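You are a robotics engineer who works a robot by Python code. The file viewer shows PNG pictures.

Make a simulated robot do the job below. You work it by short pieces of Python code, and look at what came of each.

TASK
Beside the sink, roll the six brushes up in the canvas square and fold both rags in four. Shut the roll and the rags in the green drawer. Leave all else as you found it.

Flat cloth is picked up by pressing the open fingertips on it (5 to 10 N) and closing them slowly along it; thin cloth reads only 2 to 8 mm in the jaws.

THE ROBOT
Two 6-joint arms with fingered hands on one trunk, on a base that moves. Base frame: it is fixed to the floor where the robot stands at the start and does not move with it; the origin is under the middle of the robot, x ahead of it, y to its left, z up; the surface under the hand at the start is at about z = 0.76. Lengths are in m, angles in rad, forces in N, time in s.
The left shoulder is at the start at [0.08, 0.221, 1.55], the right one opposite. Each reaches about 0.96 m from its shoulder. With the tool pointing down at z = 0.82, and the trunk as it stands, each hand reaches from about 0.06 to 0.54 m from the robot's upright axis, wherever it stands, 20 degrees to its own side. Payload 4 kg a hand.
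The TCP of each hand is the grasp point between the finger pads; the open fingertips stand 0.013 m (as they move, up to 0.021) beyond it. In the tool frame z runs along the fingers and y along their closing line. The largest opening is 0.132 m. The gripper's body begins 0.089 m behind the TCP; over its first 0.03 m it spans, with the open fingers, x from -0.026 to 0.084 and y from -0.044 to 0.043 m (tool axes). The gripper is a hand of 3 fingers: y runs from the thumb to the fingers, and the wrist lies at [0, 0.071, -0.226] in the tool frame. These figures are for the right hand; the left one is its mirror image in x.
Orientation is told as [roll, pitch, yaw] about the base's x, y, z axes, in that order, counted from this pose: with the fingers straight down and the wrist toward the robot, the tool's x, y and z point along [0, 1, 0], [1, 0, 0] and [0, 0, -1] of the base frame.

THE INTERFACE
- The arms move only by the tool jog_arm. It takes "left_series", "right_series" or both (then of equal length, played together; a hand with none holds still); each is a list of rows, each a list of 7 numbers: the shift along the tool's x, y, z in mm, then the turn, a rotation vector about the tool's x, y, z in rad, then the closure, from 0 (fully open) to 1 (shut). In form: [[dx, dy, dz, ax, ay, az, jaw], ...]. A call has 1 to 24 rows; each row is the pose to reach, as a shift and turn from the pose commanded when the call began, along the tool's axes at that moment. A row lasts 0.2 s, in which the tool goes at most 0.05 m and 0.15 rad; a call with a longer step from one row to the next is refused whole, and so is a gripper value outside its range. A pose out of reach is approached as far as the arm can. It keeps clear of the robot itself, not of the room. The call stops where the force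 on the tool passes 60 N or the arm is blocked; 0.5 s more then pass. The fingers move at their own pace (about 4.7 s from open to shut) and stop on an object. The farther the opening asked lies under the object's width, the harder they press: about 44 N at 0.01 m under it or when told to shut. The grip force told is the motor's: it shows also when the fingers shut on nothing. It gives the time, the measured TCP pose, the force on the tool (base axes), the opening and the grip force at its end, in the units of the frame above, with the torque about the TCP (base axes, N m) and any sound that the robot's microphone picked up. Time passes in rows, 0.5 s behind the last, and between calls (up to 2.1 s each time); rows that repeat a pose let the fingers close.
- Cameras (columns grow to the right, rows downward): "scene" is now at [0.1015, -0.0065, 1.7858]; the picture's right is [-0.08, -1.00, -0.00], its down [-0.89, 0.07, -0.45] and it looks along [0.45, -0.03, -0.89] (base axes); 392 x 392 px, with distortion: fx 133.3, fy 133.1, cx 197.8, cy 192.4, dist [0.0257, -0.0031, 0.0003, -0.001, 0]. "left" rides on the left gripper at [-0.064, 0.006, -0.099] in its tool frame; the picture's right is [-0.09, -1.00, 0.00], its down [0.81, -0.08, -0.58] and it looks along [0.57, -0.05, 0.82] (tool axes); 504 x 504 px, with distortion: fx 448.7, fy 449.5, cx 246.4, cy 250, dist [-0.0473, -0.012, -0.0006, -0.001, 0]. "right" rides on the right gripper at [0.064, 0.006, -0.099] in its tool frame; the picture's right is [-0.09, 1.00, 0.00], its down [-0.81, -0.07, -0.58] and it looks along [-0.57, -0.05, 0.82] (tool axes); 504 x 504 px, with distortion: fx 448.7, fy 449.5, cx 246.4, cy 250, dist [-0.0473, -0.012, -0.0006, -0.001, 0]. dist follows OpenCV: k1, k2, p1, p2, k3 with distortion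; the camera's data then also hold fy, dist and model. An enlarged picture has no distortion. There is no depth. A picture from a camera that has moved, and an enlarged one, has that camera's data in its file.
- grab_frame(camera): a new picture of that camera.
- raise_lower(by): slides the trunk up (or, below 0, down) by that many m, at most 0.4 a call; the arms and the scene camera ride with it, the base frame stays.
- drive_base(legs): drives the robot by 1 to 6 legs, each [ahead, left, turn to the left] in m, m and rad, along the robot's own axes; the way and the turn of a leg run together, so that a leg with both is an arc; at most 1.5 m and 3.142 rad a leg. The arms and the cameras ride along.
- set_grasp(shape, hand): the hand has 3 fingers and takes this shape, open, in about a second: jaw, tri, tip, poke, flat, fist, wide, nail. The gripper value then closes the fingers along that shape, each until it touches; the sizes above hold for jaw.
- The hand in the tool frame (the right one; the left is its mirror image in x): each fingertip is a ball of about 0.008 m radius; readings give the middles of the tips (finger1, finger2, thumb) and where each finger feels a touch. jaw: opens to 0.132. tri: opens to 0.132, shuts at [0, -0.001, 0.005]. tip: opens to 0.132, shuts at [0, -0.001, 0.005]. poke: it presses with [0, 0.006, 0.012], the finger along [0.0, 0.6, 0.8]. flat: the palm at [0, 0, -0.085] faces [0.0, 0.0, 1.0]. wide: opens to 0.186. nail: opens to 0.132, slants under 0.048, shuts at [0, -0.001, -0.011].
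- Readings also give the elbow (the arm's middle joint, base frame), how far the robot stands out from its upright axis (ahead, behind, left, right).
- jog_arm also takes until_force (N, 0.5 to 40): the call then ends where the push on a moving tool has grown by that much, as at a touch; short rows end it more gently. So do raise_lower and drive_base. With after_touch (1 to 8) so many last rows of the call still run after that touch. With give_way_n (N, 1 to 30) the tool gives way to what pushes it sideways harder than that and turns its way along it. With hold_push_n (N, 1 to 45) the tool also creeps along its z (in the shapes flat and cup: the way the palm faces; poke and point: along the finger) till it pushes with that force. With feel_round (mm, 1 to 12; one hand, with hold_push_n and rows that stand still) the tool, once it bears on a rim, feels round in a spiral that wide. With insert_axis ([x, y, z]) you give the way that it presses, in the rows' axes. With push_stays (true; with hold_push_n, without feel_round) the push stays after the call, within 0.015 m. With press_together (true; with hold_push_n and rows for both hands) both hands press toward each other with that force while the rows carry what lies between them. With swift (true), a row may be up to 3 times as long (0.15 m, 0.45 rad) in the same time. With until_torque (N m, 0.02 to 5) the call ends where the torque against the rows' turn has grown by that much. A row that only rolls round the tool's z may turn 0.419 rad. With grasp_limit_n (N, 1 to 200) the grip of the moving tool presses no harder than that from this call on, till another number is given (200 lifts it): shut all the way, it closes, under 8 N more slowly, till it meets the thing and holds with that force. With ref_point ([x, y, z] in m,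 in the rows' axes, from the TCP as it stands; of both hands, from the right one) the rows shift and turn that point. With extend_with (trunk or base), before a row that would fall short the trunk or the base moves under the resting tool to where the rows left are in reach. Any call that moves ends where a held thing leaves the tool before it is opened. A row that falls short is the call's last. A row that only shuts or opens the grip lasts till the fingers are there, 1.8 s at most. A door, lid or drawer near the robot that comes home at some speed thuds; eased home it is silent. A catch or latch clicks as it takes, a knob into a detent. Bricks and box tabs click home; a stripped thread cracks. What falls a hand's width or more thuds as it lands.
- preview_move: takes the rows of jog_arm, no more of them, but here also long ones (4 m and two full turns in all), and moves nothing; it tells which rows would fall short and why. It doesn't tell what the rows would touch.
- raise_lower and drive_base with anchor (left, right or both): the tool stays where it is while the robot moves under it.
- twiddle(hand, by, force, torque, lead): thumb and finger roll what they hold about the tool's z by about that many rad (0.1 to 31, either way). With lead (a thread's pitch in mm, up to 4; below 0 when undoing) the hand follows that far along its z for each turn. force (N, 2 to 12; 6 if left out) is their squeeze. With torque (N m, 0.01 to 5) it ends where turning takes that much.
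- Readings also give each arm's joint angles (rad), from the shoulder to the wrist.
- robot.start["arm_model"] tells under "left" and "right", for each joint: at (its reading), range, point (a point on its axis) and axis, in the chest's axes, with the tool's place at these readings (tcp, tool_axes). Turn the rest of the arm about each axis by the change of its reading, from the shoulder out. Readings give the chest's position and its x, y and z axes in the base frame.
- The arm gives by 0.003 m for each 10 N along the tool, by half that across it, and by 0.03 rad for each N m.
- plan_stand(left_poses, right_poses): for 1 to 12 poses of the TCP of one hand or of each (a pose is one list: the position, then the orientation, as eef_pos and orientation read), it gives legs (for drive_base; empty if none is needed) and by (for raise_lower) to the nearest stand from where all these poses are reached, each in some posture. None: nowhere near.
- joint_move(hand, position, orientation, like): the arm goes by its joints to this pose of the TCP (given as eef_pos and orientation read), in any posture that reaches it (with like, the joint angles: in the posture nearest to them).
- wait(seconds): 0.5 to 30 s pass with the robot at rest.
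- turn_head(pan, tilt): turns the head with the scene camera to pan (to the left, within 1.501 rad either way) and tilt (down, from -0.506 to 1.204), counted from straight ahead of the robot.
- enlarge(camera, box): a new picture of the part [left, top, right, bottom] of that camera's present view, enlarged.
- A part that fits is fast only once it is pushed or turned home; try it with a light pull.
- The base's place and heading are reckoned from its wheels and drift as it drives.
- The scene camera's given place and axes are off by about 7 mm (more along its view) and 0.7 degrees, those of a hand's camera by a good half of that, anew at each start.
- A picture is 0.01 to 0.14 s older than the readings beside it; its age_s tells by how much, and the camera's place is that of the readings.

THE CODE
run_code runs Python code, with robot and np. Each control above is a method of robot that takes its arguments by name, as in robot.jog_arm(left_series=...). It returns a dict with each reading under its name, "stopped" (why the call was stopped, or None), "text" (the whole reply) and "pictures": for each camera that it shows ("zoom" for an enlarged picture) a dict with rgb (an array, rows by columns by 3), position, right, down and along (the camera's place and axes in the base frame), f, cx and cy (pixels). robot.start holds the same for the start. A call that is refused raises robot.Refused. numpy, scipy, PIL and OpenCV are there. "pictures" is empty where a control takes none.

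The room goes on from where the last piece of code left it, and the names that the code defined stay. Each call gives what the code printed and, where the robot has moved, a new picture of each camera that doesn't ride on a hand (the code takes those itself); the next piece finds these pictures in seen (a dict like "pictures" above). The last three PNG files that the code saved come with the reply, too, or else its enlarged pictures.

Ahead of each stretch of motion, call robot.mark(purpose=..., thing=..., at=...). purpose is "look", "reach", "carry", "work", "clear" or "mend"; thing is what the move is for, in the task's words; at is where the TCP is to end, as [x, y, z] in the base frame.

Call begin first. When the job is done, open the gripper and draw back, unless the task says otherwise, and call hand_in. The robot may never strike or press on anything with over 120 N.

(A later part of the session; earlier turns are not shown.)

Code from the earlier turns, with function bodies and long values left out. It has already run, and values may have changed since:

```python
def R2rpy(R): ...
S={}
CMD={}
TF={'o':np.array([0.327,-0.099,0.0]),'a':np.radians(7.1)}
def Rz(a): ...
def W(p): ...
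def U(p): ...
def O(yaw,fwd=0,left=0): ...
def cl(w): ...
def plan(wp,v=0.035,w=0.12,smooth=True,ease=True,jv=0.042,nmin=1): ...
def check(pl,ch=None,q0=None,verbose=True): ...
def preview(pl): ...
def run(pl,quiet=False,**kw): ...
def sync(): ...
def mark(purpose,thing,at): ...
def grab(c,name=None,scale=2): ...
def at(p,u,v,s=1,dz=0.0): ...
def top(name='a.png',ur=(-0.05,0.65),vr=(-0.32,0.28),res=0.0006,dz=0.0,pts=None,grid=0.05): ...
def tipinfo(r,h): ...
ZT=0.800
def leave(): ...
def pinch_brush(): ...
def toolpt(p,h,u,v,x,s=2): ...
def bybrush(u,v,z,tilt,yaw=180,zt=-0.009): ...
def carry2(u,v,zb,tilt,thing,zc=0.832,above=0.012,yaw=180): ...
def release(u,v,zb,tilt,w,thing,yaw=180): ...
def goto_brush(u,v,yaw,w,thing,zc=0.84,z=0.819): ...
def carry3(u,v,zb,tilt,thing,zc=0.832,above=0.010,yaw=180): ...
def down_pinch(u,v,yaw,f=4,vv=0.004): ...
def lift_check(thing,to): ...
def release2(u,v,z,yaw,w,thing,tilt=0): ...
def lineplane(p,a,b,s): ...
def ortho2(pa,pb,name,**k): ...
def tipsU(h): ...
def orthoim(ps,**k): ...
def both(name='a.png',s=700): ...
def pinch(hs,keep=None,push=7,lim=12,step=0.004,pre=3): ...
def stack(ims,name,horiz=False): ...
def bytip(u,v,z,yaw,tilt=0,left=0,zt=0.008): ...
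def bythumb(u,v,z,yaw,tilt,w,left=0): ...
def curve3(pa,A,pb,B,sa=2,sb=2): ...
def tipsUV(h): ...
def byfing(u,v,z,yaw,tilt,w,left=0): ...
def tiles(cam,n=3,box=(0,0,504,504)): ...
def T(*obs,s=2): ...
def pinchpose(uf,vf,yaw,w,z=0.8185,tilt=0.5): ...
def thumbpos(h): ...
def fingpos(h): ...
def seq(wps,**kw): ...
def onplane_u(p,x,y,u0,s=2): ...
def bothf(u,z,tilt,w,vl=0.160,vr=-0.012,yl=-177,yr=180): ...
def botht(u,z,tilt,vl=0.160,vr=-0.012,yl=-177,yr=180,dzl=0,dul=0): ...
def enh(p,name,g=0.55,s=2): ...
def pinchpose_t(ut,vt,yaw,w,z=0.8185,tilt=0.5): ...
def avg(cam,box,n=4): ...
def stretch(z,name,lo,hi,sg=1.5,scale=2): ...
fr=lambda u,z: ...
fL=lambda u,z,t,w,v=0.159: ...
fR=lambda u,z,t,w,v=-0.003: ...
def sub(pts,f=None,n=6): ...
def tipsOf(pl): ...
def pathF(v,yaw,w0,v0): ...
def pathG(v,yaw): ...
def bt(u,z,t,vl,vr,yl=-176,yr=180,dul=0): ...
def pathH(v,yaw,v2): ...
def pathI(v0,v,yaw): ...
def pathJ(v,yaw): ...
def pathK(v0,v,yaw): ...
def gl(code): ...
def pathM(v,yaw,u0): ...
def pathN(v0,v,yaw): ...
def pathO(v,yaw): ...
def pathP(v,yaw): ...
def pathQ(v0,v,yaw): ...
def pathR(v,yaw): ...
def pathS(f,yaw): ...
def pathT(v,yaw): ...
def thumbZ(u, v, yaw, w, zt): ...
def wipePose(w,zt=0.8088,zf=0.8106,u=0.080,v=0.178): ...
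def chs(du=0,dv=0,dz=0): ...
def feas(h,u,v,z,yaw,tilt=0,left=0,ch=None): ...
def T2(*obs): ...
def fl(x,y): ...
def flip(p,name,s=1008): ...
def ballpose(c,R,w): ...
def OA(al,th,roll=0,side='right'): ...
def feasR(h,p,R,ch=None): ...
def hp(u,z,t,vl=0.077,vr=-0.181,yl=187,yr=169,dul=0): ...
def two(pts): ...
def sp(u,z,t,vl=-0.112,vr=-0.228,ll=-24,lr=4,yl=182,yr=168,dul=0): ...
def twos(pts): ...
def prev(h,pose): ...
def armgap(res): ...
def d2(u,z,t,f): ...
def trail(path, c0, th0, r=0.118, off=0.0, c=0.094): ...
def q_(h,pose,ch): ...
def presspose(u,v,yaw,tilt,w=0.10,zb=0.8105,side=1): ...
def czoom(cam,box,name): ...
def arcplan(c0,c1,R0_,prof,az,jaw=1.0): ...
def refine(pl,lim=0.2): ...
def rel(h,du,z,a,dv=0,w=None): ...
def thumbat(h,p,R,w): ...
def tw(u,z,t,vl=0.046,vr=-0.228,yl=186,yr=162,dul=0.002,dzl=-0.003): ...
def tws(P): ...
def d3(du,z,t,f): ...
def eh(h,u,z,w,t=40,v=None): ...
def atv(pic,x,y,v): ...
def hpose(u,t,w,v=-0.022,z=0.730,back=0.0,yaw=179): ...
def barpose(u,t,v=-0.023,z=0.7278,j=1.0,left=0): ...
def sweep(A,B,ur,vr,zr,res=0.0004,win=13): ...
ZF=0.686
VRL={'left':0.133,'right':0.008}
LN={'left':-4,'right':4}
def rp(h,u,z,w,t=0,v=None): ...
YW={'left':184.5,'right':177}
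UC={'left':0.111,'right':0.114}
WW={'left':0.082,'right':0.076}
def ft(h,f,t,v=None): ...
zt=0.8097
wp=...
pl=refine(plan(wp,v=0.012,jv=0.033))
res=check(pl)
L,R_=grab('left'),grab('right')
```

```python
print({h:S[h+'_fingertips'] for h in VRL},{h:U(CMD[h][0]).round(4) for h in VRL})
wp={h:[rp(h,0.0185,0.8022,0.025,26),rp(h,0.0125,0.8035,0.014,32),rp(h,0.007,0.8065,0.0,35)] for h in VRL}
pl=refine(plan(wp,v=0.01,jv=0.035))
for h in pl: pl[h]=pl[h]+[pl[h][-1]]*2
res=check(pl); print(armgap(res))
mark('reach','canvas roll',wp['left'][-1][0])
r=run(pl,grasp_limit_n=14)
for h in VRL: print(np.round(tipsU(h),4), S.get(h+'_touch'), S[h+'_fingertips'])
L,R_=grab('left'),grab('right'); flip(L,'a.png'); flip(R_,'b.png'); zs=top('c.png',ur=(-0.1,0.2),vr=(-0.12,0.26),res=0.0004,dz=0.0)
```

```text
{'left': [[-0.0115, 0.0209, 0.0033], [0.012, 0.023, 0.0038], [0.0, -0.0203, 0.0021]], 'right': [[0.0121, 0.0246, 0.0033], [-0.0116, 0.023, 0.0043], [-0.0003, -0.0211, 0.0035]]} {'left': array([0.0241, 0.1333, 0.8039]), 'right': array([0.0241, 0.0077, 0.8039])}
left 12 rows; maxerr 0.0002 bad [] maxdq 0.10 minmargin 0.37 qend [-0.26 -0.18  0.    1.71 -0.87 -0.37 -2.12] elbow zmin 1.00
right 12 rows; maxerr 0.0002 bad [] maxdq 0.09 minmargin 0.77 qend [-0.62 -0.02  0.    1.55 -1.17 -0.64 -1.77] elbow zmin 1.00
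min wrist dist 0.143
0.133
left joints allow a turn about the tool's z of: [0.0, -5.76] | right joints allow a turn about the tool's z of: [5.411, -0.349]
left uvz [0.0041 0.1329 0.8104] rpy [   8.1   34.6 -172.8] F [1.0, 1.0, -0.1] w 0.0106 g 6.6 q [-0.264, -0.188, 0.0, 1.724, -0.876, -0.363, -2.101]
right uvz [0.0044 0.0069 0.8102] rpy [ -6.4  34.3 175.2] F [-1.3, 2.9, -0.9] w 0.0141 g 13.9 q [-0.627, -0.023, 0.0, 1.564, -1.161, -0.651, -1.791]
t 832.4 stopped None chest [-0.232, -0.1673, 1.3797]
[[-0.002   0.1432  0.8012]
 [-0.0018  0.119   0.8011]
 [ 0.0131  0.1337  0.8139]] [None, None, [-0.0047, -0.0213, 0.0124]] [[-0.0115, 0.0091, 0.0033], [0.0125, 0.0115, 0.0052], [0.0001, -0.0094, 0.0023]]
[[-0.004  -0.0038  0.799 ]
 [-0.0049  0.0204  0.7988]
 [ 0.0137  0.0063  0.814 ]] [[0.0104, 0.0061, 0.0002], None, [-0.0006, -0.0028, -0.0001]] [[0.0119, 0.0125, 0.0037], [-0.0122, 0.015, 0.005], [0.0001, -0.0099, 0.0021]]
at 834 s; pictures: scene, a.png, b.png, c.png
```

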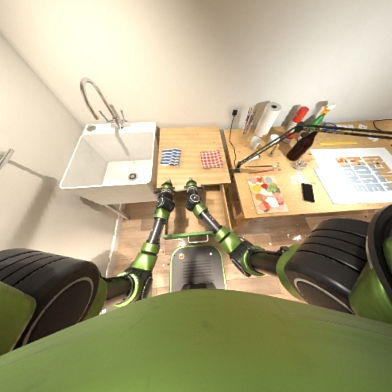

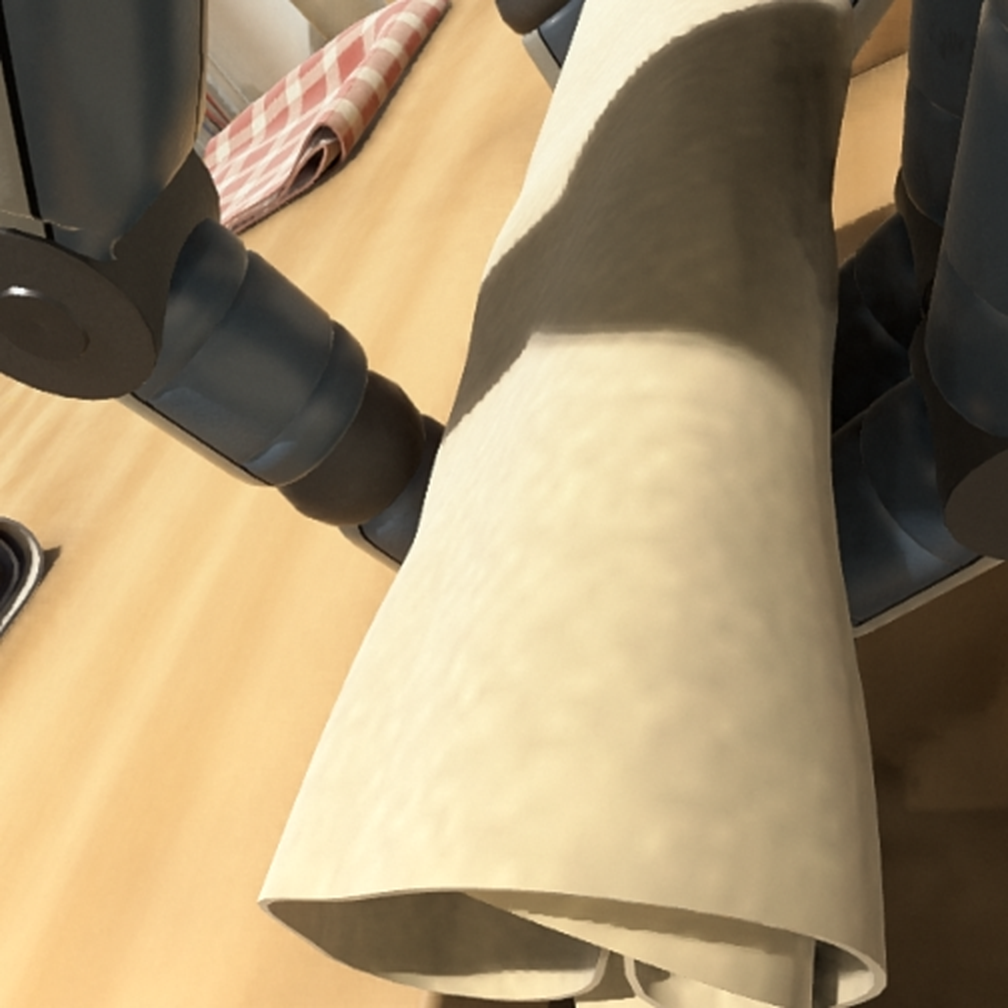

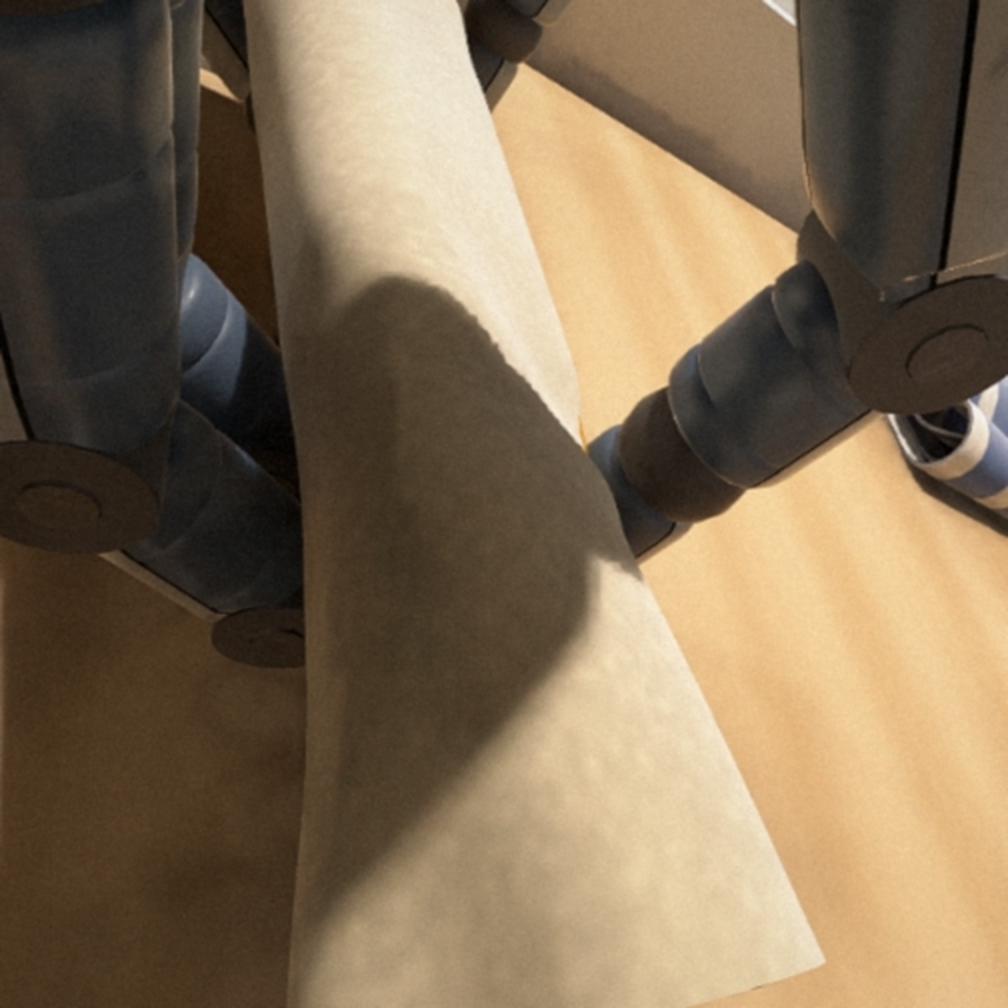

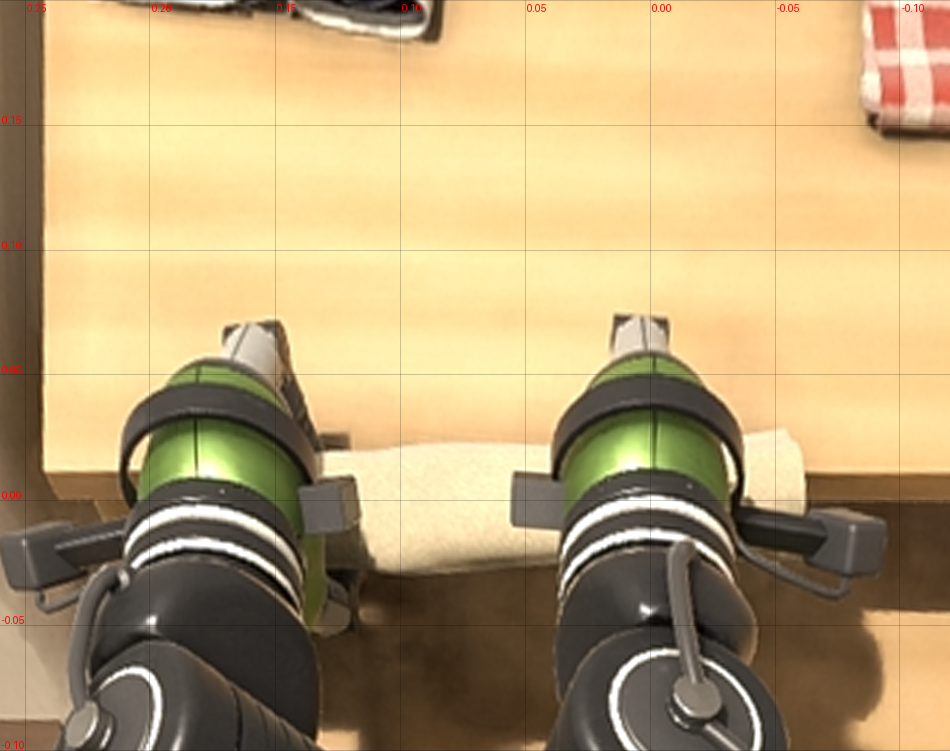

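```python
DV=-0.088
def rq(h,u,z,w,t,f=1.0): return rp(h,u,z,w,t,v=VRL[h]+DV*f)
wp={h:[rq(h,-0.012,0.818,0,33,0.05),rq(h,-0.06,0.812,0,24,0.6),rq(h,-0.125,0.772,0,10,1),rq(h,-0.20,0.730,0,-6),rq(h,-0.262,0.704,0,-18)] for h in VRL}
pl=refine(plan(wp,v=0.02,w=0.08)); res=check(pl); print(armgap(res)); print(preview(pl)['text'][:300] if len(pl['left'])<=24 else len(pl['left']))
for h in VRL:
    for o in res[h][::4]+res[h][-1:]: print(h,np.round(o[0],2),'el',U(o[3]).round(3),'wr',U(o[4]).round(3))
czoom('right',[500,360,700,560],'a.png')
```

```text
left 18 rows; maxerr 0.0001 bad [] maxdq 0.08 minmargin 0.65 qend [-0.64 -0.25  0.    1.75 -0.24 -1.19 -2.35] elbow zmin 1.00
right 18 rows; maxerr 0.0001 bad [] maxdq 0.10 minmargin 0.47 qend [-0.5  -0.31  0.    1.79 -0.17 -1.14 -2.53] elbow zmin 1.00
min wrist dist 0.143
0.133
every row is in reach
left fingertips at the last pose, as now bent (base frame): [[0.051, -0.081, 0.705], [0.053, -0.105, 0.708], [0.069, -0.089, 0.703]]
right fingertips at the last pose, as now bent (base frame): [[0.069, -0.228, 0.707], [0.063, -0.204, 0.709], [0.083, -0.215, 0.706]]
every row is in reach
left fingertips at the last pose, as now bent (base frame): [[0.051, -0.081, 0.705], [0.053, -0.105, 0.708], [0.069, -0.089, 0.703]]
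right fingertips at the last pose, as now bent (base frame): [[0.069, -0.228, 0.707], [0.063, -0.204, 0.709], [0.083, -0.215, 0.706]]
left [-0.27 -0.19  0.    1.75 -0.81 -0.4  -2.17] el [-0.516  0.235  1.004] wr [-0.188  0.14   0.963]
left [-0.45 -0.22  0.    1.86 -0.7  -0.69 -2.24] el [-0.524  0.246  1.005] wr [-0.216  0.092  0.992]
left [-0.58 -0.21  0.    1.84 -0.59 -0.91 -2.25] el [-0.517  0.248  1.005] wr [-0.232  0.057  0.989]
left [-0.61 -0.23  0.    1.81 -0.41 -1.06 -2.31] el [-0.523  0.253  1.006] wr [-0.243  0.055  0.972]
left [-0.63 -0.25  0.    1.76 -0.25 -1.18 -2.35] el [-0.528  0.259  1.007] wr [-0.256  0.056  0.948]
left [-0.64 -0.25  0.    1.75 -0.24 -1.19 -2.35] el [-0.528  0.259  1.007] wr [-0.258  0.056  0.945]
right [-0.63 -0.03  0.    1.59 -1.13 -0.66 -1.82] el [-0.466 -0.202  1.004] wr [-0.188 -0.003  0.963]
right [-0.55 -0.17  0.    1.82 -0.76 -0.73 -2.18] el [-0.511 -0.231  1.004] wr [-0.216 -0.053  0.992]
right [-0.47 -0.26  0.    1.88 -0.48 -0.82 -2.42] el [-0.54  -0.243  1.008] wr [-0.232 -0.09   0.988]
right [-0.48 -0.29  0.    1.86 -0.31 -0.98 -2.5 ] el [-0.548 -0.248  1.01 ] wr [-0.243 -0.093  0.971]
right [-0.5  -0.31  0.    1.8  -0.19 -1.12 -2.53] el [-0.554 -0.253  1.011] wr [-0.256 -0.093  0.948]
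right [-0.5  -0.31  0.    1.79 -0.17 -1.14 -2.53] el [-0.555 -0.253  1.011] wr [-0.258 -0.093  0.944]
at 837 s; pictures: scene, a.png
```

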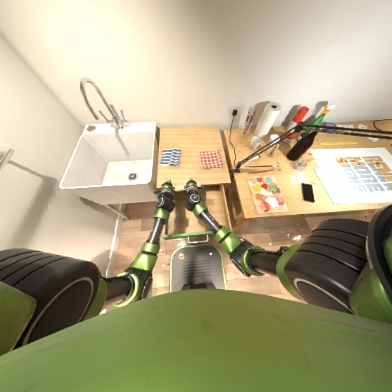

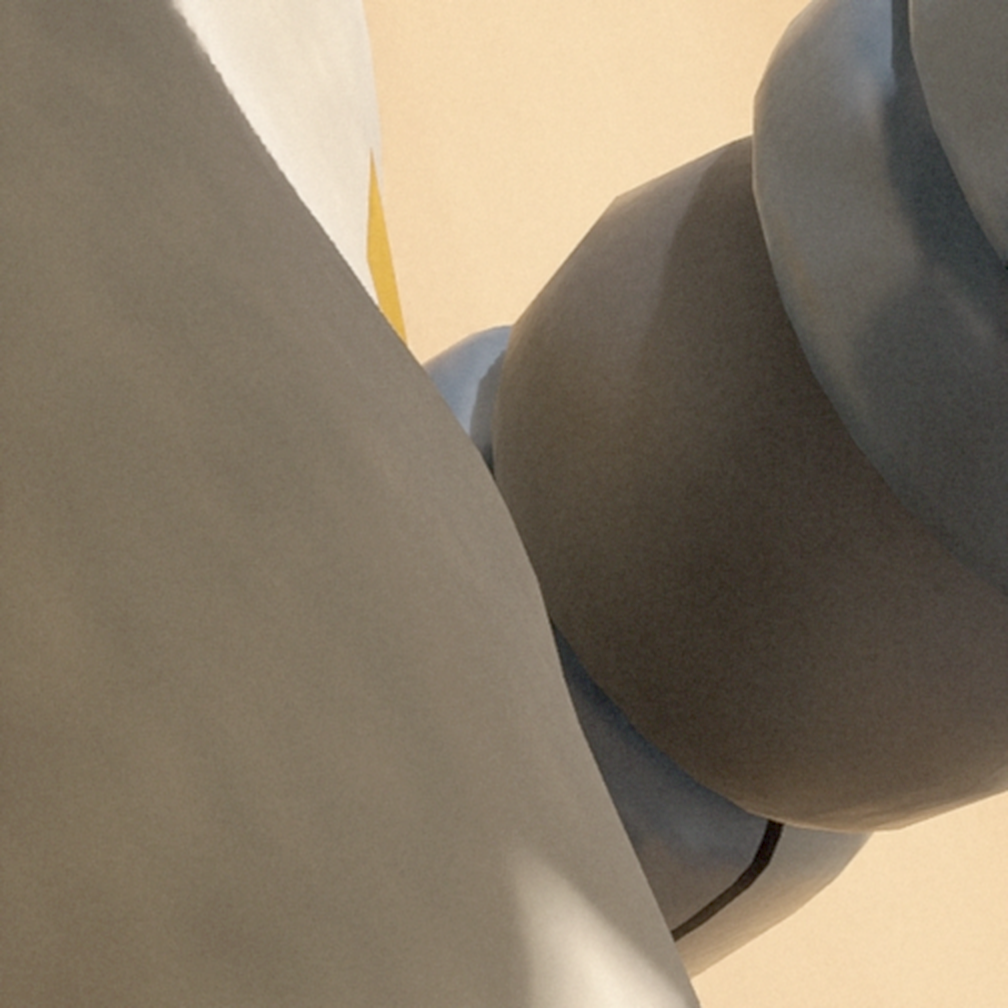

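```python
wp={h:[rq(h,-0.012,0.818,0,33,0.05),rq(h,-0.06,0.812,0,24,0.6),rq(h,-0.125,0.772,0,11,1),rq(h,-0.20,0.728,0,-4)] for h in VRL}
pl=refine(plan(wp,v=0.018,w=0.07)); res=check(pl)
mark('carry','canvas roll',rq('left',-0.258,0.704,0,-15)[0])
r=run(pl,grasp_limit_n=6)
for h in VRL: print(np.round(tipsU(h),4), S.get(h+'_touch'), S[h+'_fingertips'])
L,R_=grab('left'),grab('right'); flip(L,'a.png'); flip(R_,'b.png'); zs=top('c.png',ur=(-0.36,0.05),vr=(-0.26,0.22),res=0.0005,dz=-0.11)
```

```text
left 16 rows; maxerr 0.0001 bad [] maxdq 0.07 minmargin 0.69 qend [-0.63 -0.25  0.    1.8  -0.41 -1.06 -2.29] elbow zmin 1.00
right 16 rows; maxerr 0.0002 bad [] maxdq 0.09 minmargin 0.53 qend [-0.5  -0.31  0.    1.85 -0.31 -0.98 -2.48] elbow zmin 1.00
min wrist dist 0.143
left joints allow a turn about the tool's z of: [0.349, -1.571] | right joints allow a turn about the tool's z of: [1.571, -0.349]
left uvz [-0.1995  0.0438  0.7326] rpy [   3.8   -4.2 -175.8] F [0.4, 0.4, -0.4] w 0.0051 g 2.9 q [-0.634, -0.258, 0.0, 1.808, -0.408, -1.056, -2.288]
right uvz [-0.1999 -0.0817  0.7334] rpy [ -4.   -4.5 177.2] F [0.5, 1.0, -1.6] w 0.0064 g 6.1 q [-0.497, -0.312, 0.0, 1.855, -0.305, -0.99, -2.48]
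t 840.7 stopped None chest [-0.2327, -0.1679, 1.3797]
[[-0.209   0.055   0.7288]
 [-0.2088  0.0308  0.7286]
 [-0.1902  0.0442  0.7283]] [None, None, [-0.0047, -0.0213, 0.0124]] [[-0.0121, 0.0084, 0.0036], [0.012, 0.0099, 0.0055], [0.0001, -0.0096, 0.0036]]
[[-0.2102 -0.092   0.7288]
 [-0.2094 -0.0686  0.7299]
 [-0.1919 -0.0824  0.7295]] [None, None, [-0.0004, -0.004, -0.0044]] [[0.0112, 0.0094, 0.0046], [-0.0123, 0.0098, 0.0052], [0.0005, -0.0083, 0.0032]]
at 843 s; pictures: scene, a.png, b.png, c.png
```

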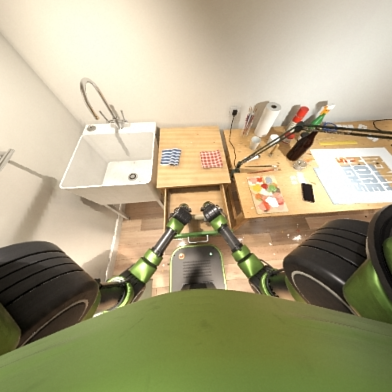

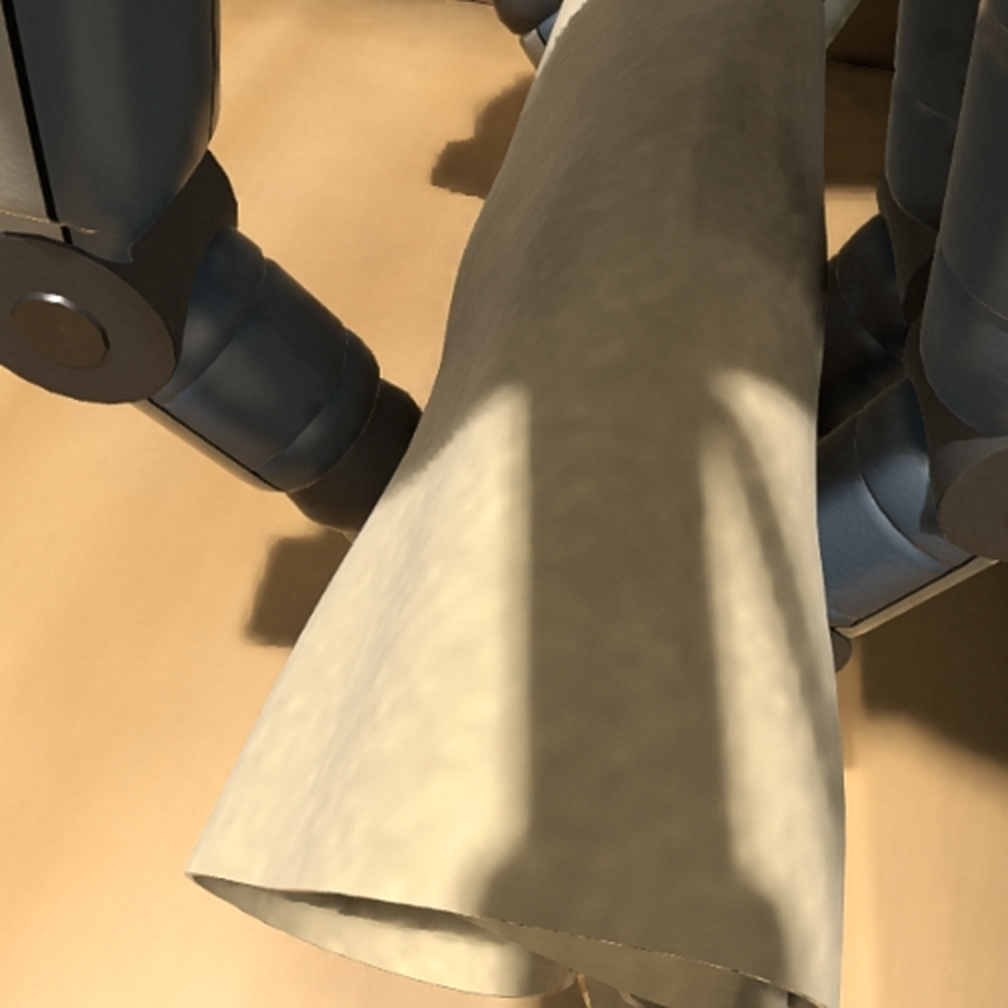

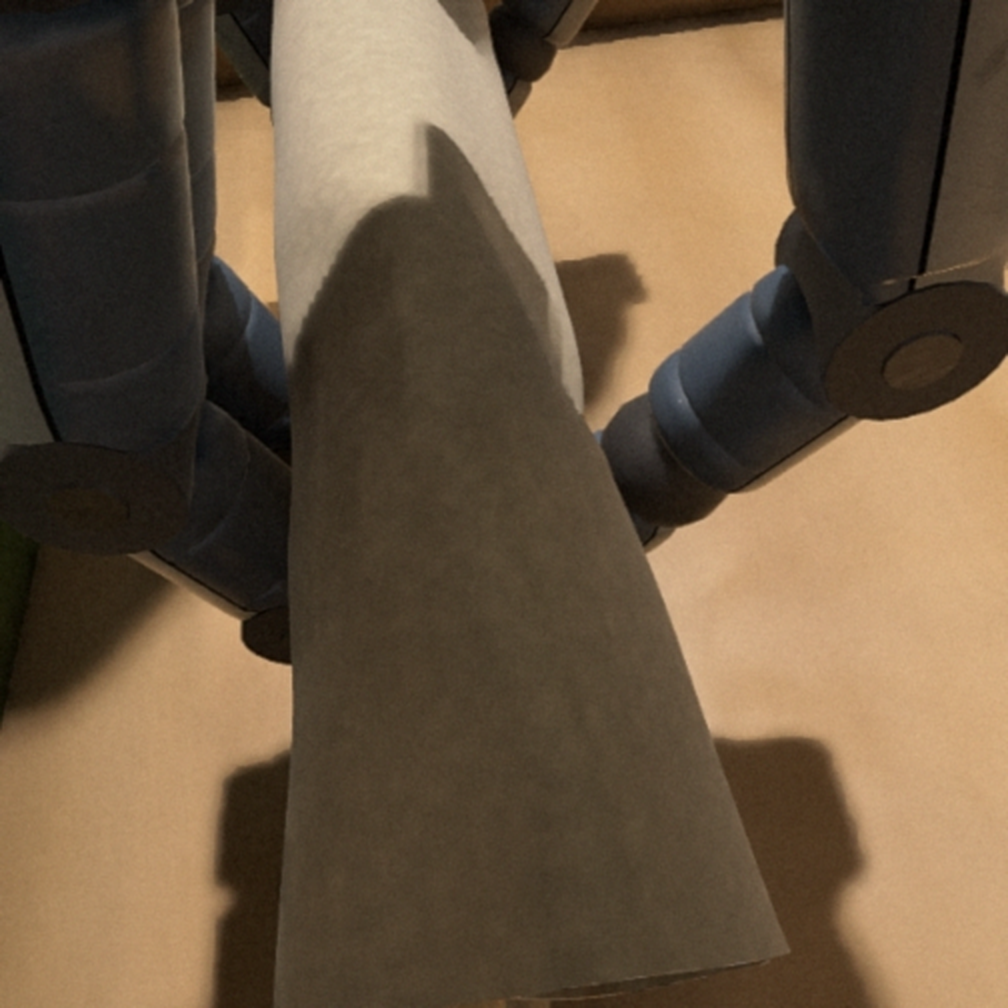

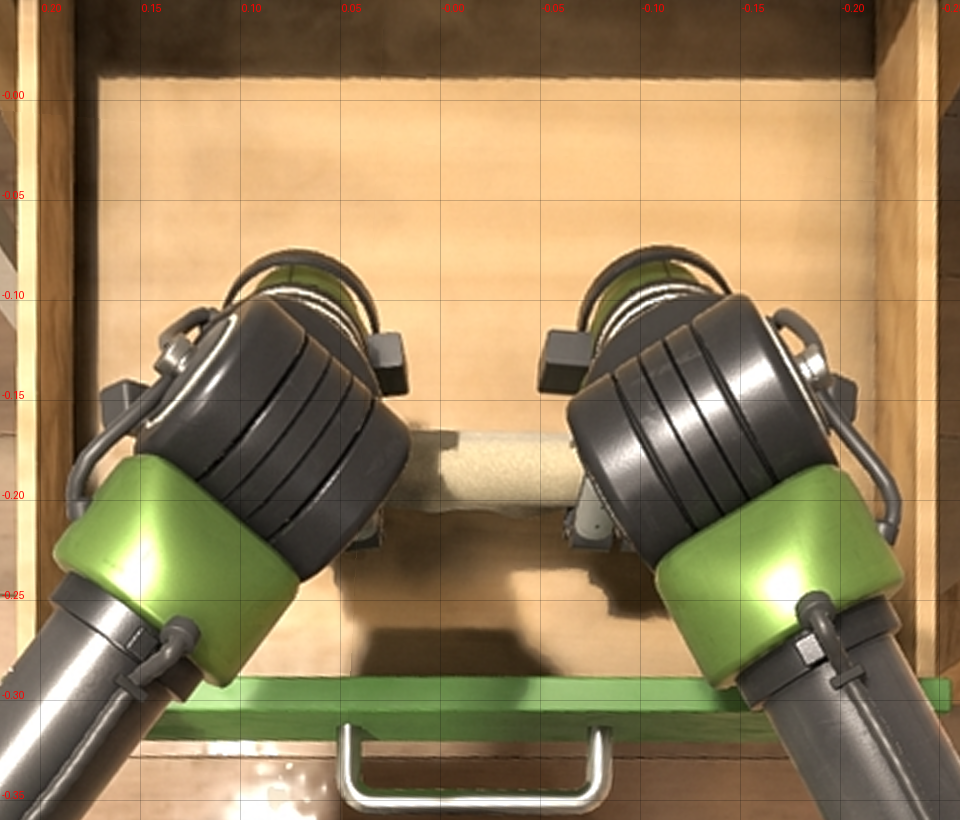

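```python
print(at(R_,*fl(36,550),2,ZF-ZT).round(4),at(R_,*fl(5,715),2,ZF-ZT).round(4))
wp={h:[rq(h,-0.235,0.712,0,-11),rq(h,-0.259,0.7035,0,-16)] for h in VRL}
pl=refine(plan(wp,v=0.014,w=0.06)); res=check(pl)
mark('carry','canvas roll',wp['left'][-1][0])
r=run(pl)
for h in VRL: print(np.round(tipsU(h),4), S.get(h+'_touch'), S[h+'_fingertips'])
L,R_=grab('left'),grab('right'); flip(L,'a.png'); flip(R_,'b.png'); zs=top('c.png',ur=(-0.36,0.05),vr=(-0.26,0.22),res=0.0005,dz=-0.11)
```

```text
[-0.3028 -0.0278  0.686 ] [-0.3016 -0.0684  0.686 ]
left 6 rows; maxerr 0.0001 bad [] maxdq 0.03 minmargin 0.67 qend [-0.65 -0.26  0.    1.76 -0.26 -1.17 -2.33] elbow zmin 1.01
right 6 rows; maxerr 0.0001 bad [] maxdq 0.03 minmargin 0.49 qend [-0.51 -0.32  0.    1.8  -0.19 -1.11 -2.51] elbow zmin 1.01
min wrist dist 0.148
left joints allow a turn about the tool's z of: [0.349, -1.396] | right joints allow a turn about the tool's z of: [1.396, -0.349]
left uvz [-0.2576  0.044   0.7073] rpy [   3.   -16.  -175.7] F [0.1, 0.5, -1.3] w 0.0051 g 2.2 q [-0.654, -0.272, 0.0, 1.765, -0.271, -1.159, -2.313]
right uvz [-0.2575 -0.0816  0.7081] rpy [ -3.4 -16.3 177.4] F [0.2, 0.1, -2.2] w 0.0061 g 6.3 q [-0.517, -0.325, 0.0, 1.808, -0.195, -1.108, -2.508]
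t 845.0 stopped None chest [-0.2329, -0.1679, 1.3797]
[[-0.2677  0.0552  0.7056]
 [-0.2675  0.031   0.7053]
 [-0.2494  0.0443  0.7012]] [None, None, [-0.0047, -0.0213, 0.0124]] [[-0.0121, 0.0084, 0.0036], [0.012, 0.0099, 0.0055], [0.0001, -0.0096, 0.0036]]
[[-0.2685 -0.092   0.7057]
 [-0.2676 -0.0685  0.7066]
 [-0.2505 -0.0822  0.7027]] [None, None, [0.0002, -0.0031, -0.0041]] [[0.0112, 0.0094, 0.0046], [-0.0123, 0.0098, 0.0052], [0.0005, -0.0083, 0.0032]]
at 845 s; pictures: scene, a.png, b.png, c.png
```

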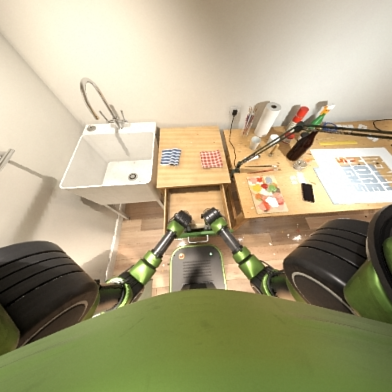

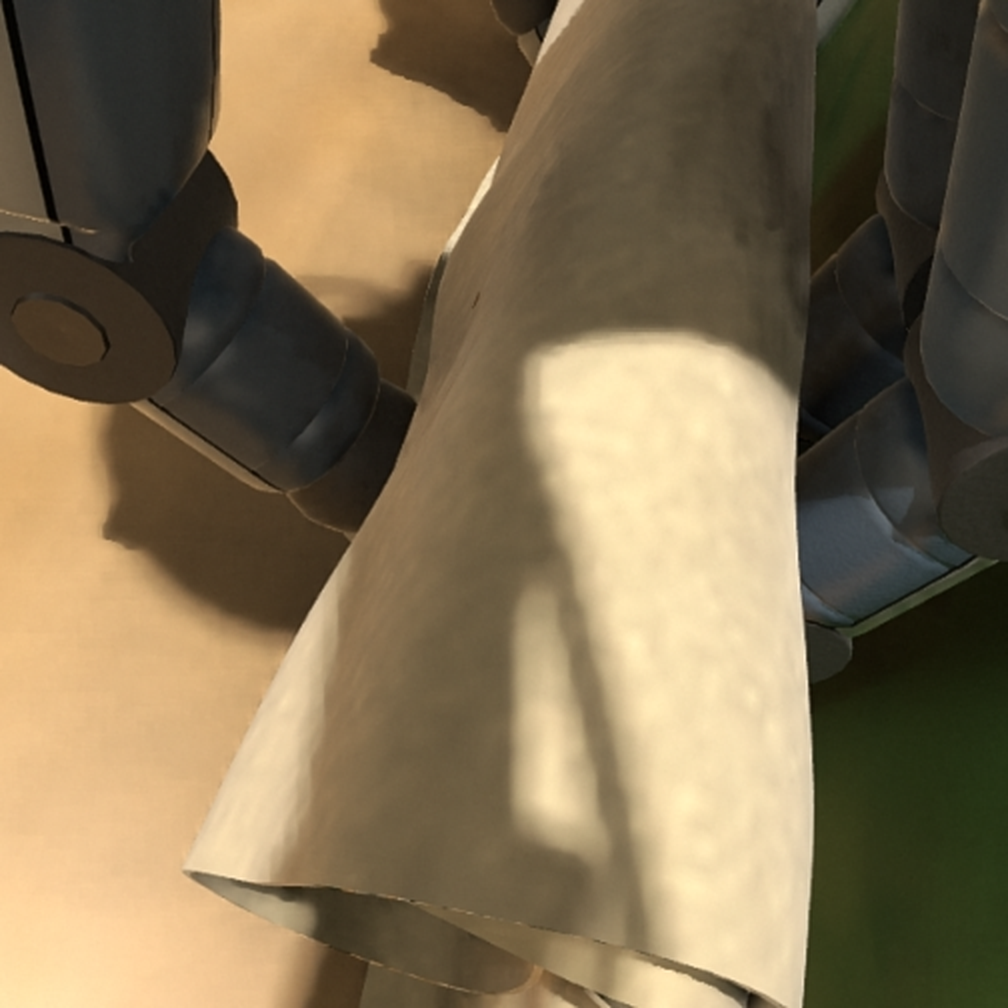

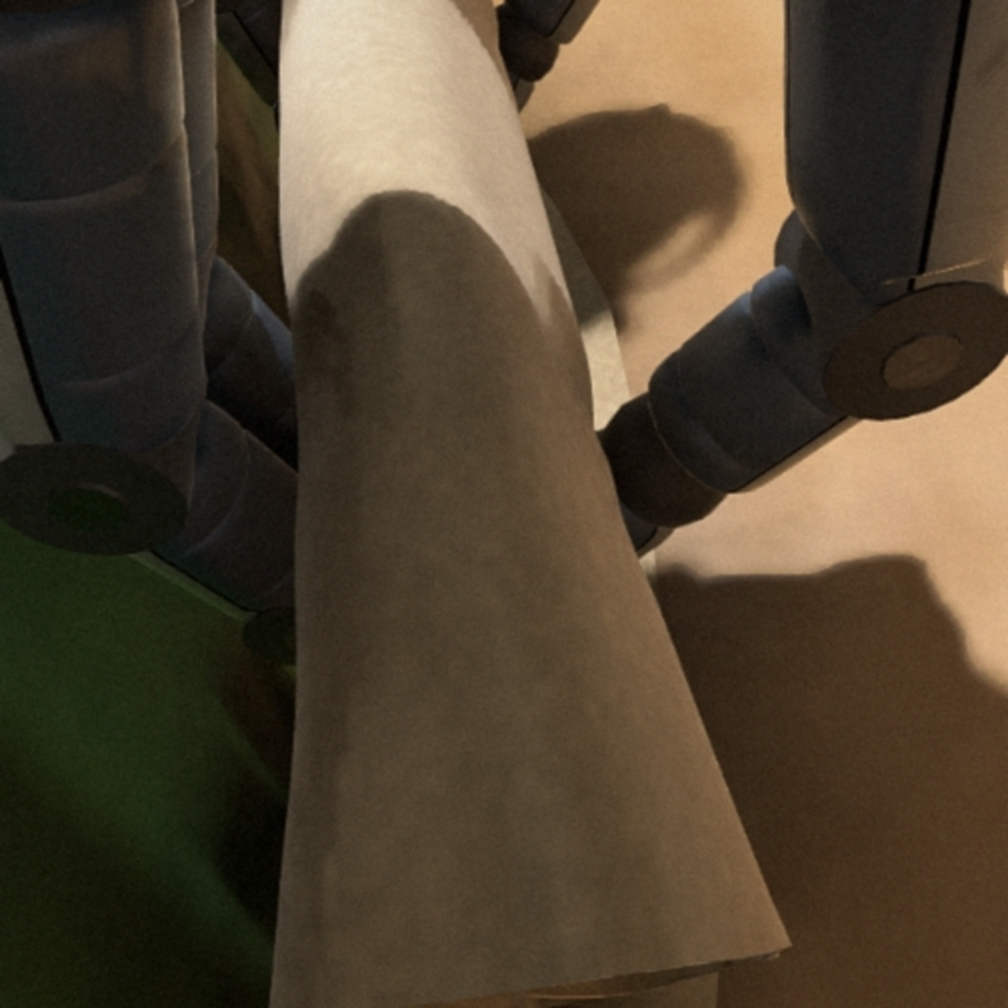

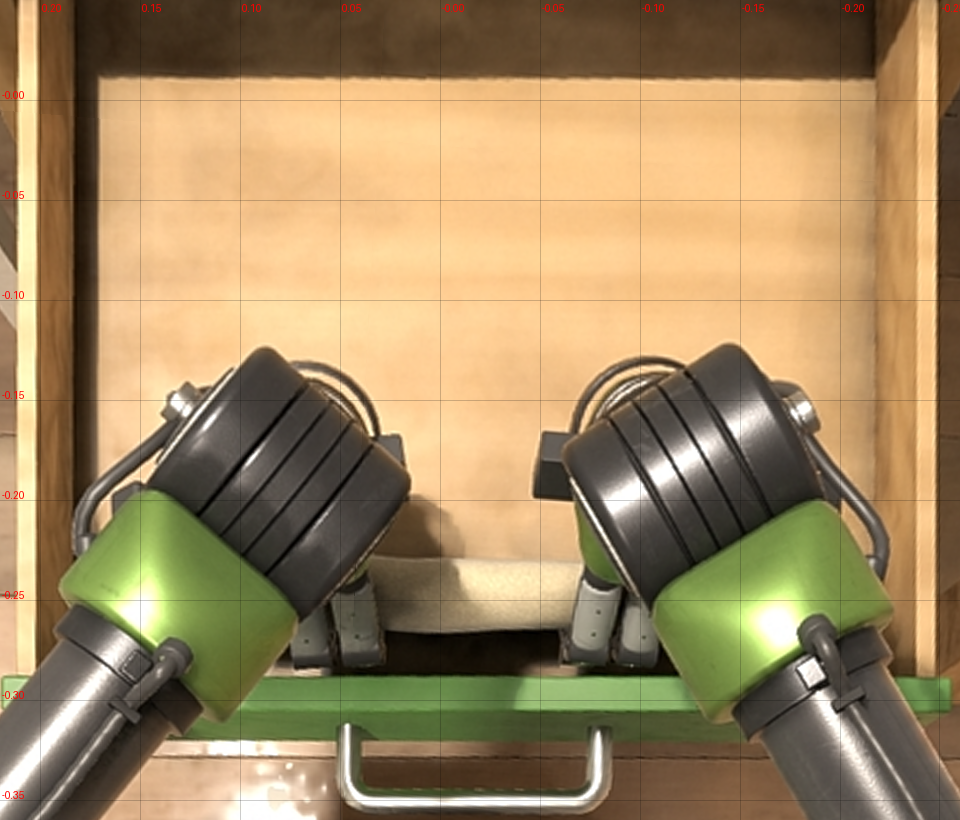

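```python
wp={h:[rq(h,-0.257,0.7035,0.02,-18),rq(h,-0.2535,0.708,0.042,-21),rq(h,-0.249,0.7125,0.058,-22)] for h in VRL}
pl=refine(plan(wp,v=0.014,w=0.06)); res=check(pl)
mark('clear','canvas roll',wp['left'][-1][0])
r=run(pl)
for h in VRL: print(np.round(tipsU(h),4), S.get(h+'_touch'))
L,R_=grab('left'),grab('right'); flip(L,'a.png'); flip(R_,'b.png'); zs=top('c.png',ur=(-0.36,0.05),vr=(-0.26,0.22),res=0.0005,dz=-0.11)
```

```text
left 12 rows; maxerr 0.0001 bad [] maxdq 0.02 minmargin 0.57 qend [-0.58 -0.19  0.    1.72 -0.17 -1.26 -2.44] elbow zmin 1.00
right 12 rows; maxerr 0.0001 bad [] maxdq 0.02 minmargin 0.40 qend [-0.45 -0.24  0.    1.76 -0.11 -1.23 -2.6 ] elbow zmin 1.01
min wrist dist 0.149
left joints allow a turn about the tool's z of: [0.349, -1.222] | right joints allow a turn about the tool's z of: [1.396, -0.175]
left uvz [-0.2469  0.0441  0.7163] rpy [   2.4  -22.2 -175.9] F [-0.6, 0.1, -0.9] w 0.0608 g 0.1 q [-0.581, -0.197, 0.0, 1.726, -0.173, -1.264, -2.428]
right uvz [-0.247  -0.0816  0.7168] rpy [ -2.8 -22.1 177.6] F [-0.7, 0.0, -1.7] w 0.0566 g 0.1 q [-0.461, -0.248, 0.0, 1.772, -0.12, -1.229, -2.599]
t 847.9 stopped None chest [-0.2326, -0.1679, 1.3797]
[[-0.2844  0.0537  0.7244]
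 [-0.2824  0.0295  0.7248]
 [-0.2109  0.0464  0.6968]] [None, None, [-0.0047, -0.0213, 0.0124]]
[[-0.2838 -0.0918  0.7251]
 [-0.2817 -0.0673  0.7264]
 [-0.2135 -0.0828  0.6983]] [None, None, [0.0002, -0.0031, -0.0041]]
at 848 s; pictures: scene, a.png, b.png, c.png
```

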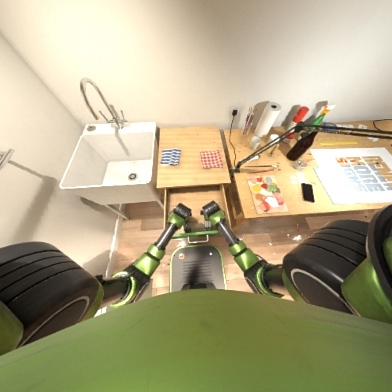

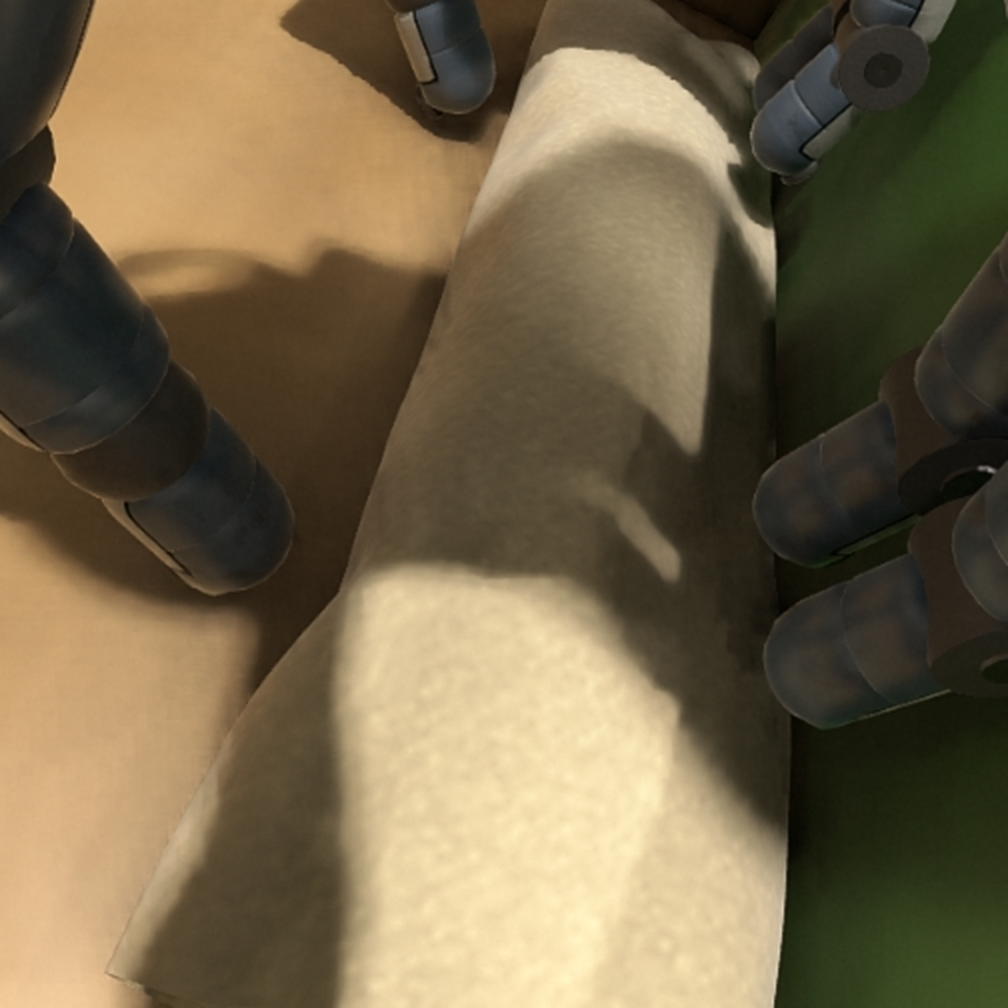

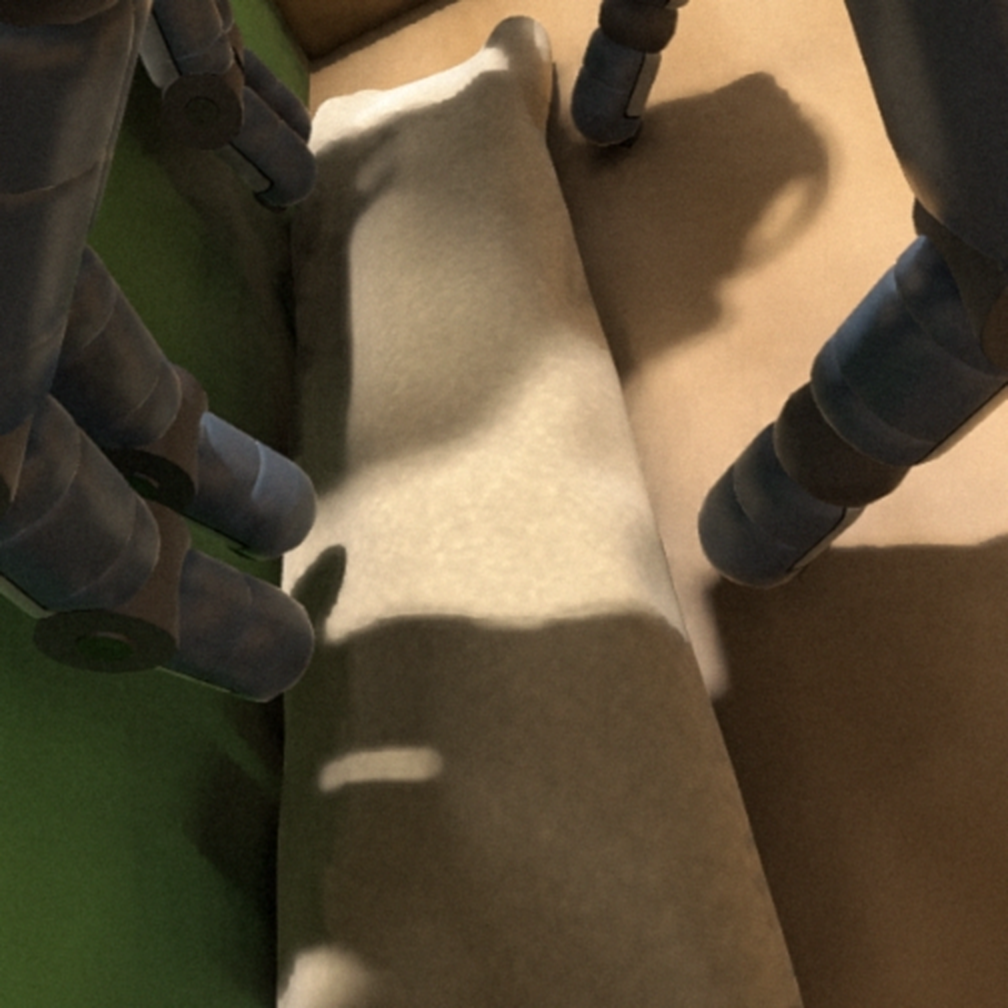

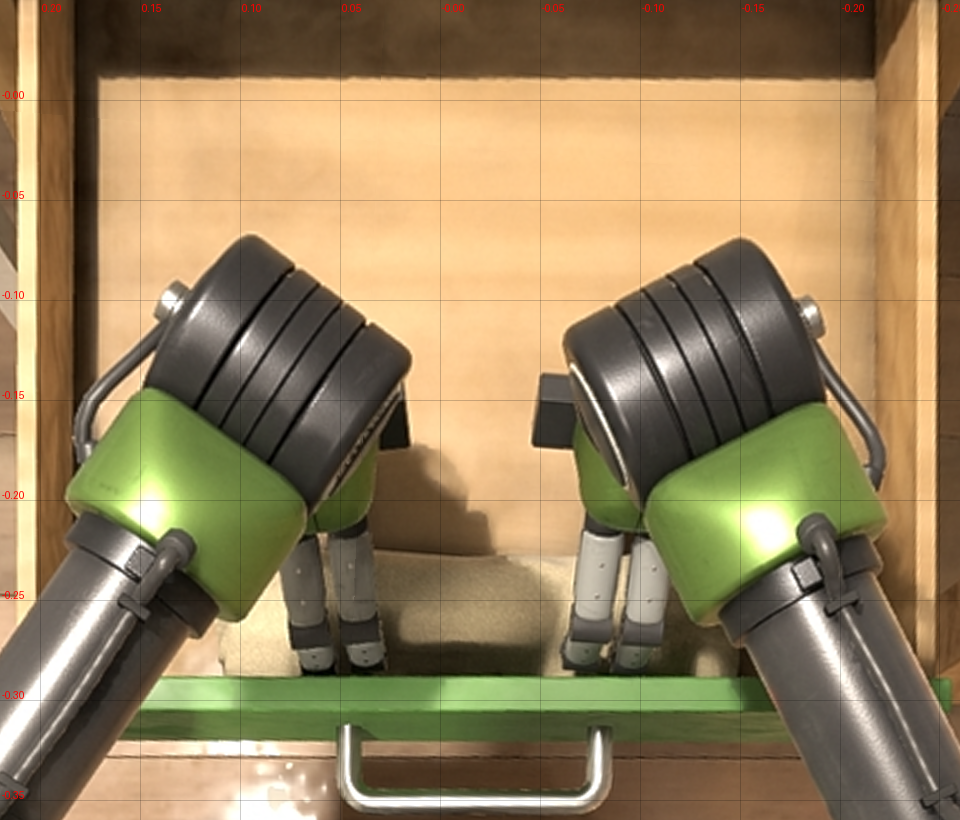

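```python
wp={'left':[rq('left',-0.244,0.755,0.066,-19),ballpose([-0.235,0.085,0.82],O(186,-12,-3),0.07),ballpose([-0.205,0.135,0.865],O(188,-8,-2),0.072)],
    'right':[rq('right',-0.244,0.755,0.066,-19),ballpose([-0.235,-0.118,0.82],O(173,-12,3),0.07),ballpose([-0.205,-0.160,0.865],O(170,-8,2),0.072)]}
pl=refine(plan(wp,v=0.035)); res=check(pl); print(armgap(res))
mark('clear','canvas roll',wp['left'][-1][0])
r=run(pl)
L,R_=grab('left'),grab('right'); flip(L,'a.png'); flip(R_,'b.png'); zs=top('c.png',ur=(-0.36,0.42),vr=(-0.3,0.26),res=0.0008)
```

```text
left 7 rows; maxerr 0.0000 bad [] maxdq 0.12 minmargin 0.32 qend [-0.35 -0.3   0.    2.25 -0.25 -1.46 -2.67] elbow zmin 1.00
right 7 rows; maxerr 0.0000 bad [] maxdq 0.12 minmargin 0.26 qend [-0.25 -0.31  0.    2.26 -0.21 -1.43 -2.75] elbow zmin 1.01
min wrist dist 0.149
0.135
left joints allow a turn about the tool's z of: [0.175, -0.873] | right joints allow a turn about the tool's z of: [1.047, -0.175]
left uvz [-0.2045  0.1346  0.8687] rpy [   1.3   -8.2 -172. ] F [-0.1, -0.4, -0.1] w 0.0717 g 0.1 q [-0.353, -0.307, 0.0, 2.258, -0.243, -1.449, -2.663]
right uvz [-0.2031 -0.1618  0.8695] rpy [ -0.5  -8.3 170. ] F [-0.4, 1.0, -1.4] w 0.071 g 0.0 q [-0.251, -0.316, 0.0, 2.267, -0.211, -1.436, -2.747]
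t 849.8 stopped None chest [-0.2328, -0.1678, 1.3797]
at 850 s; pictures: scene, a.png, b.png, c.png
```

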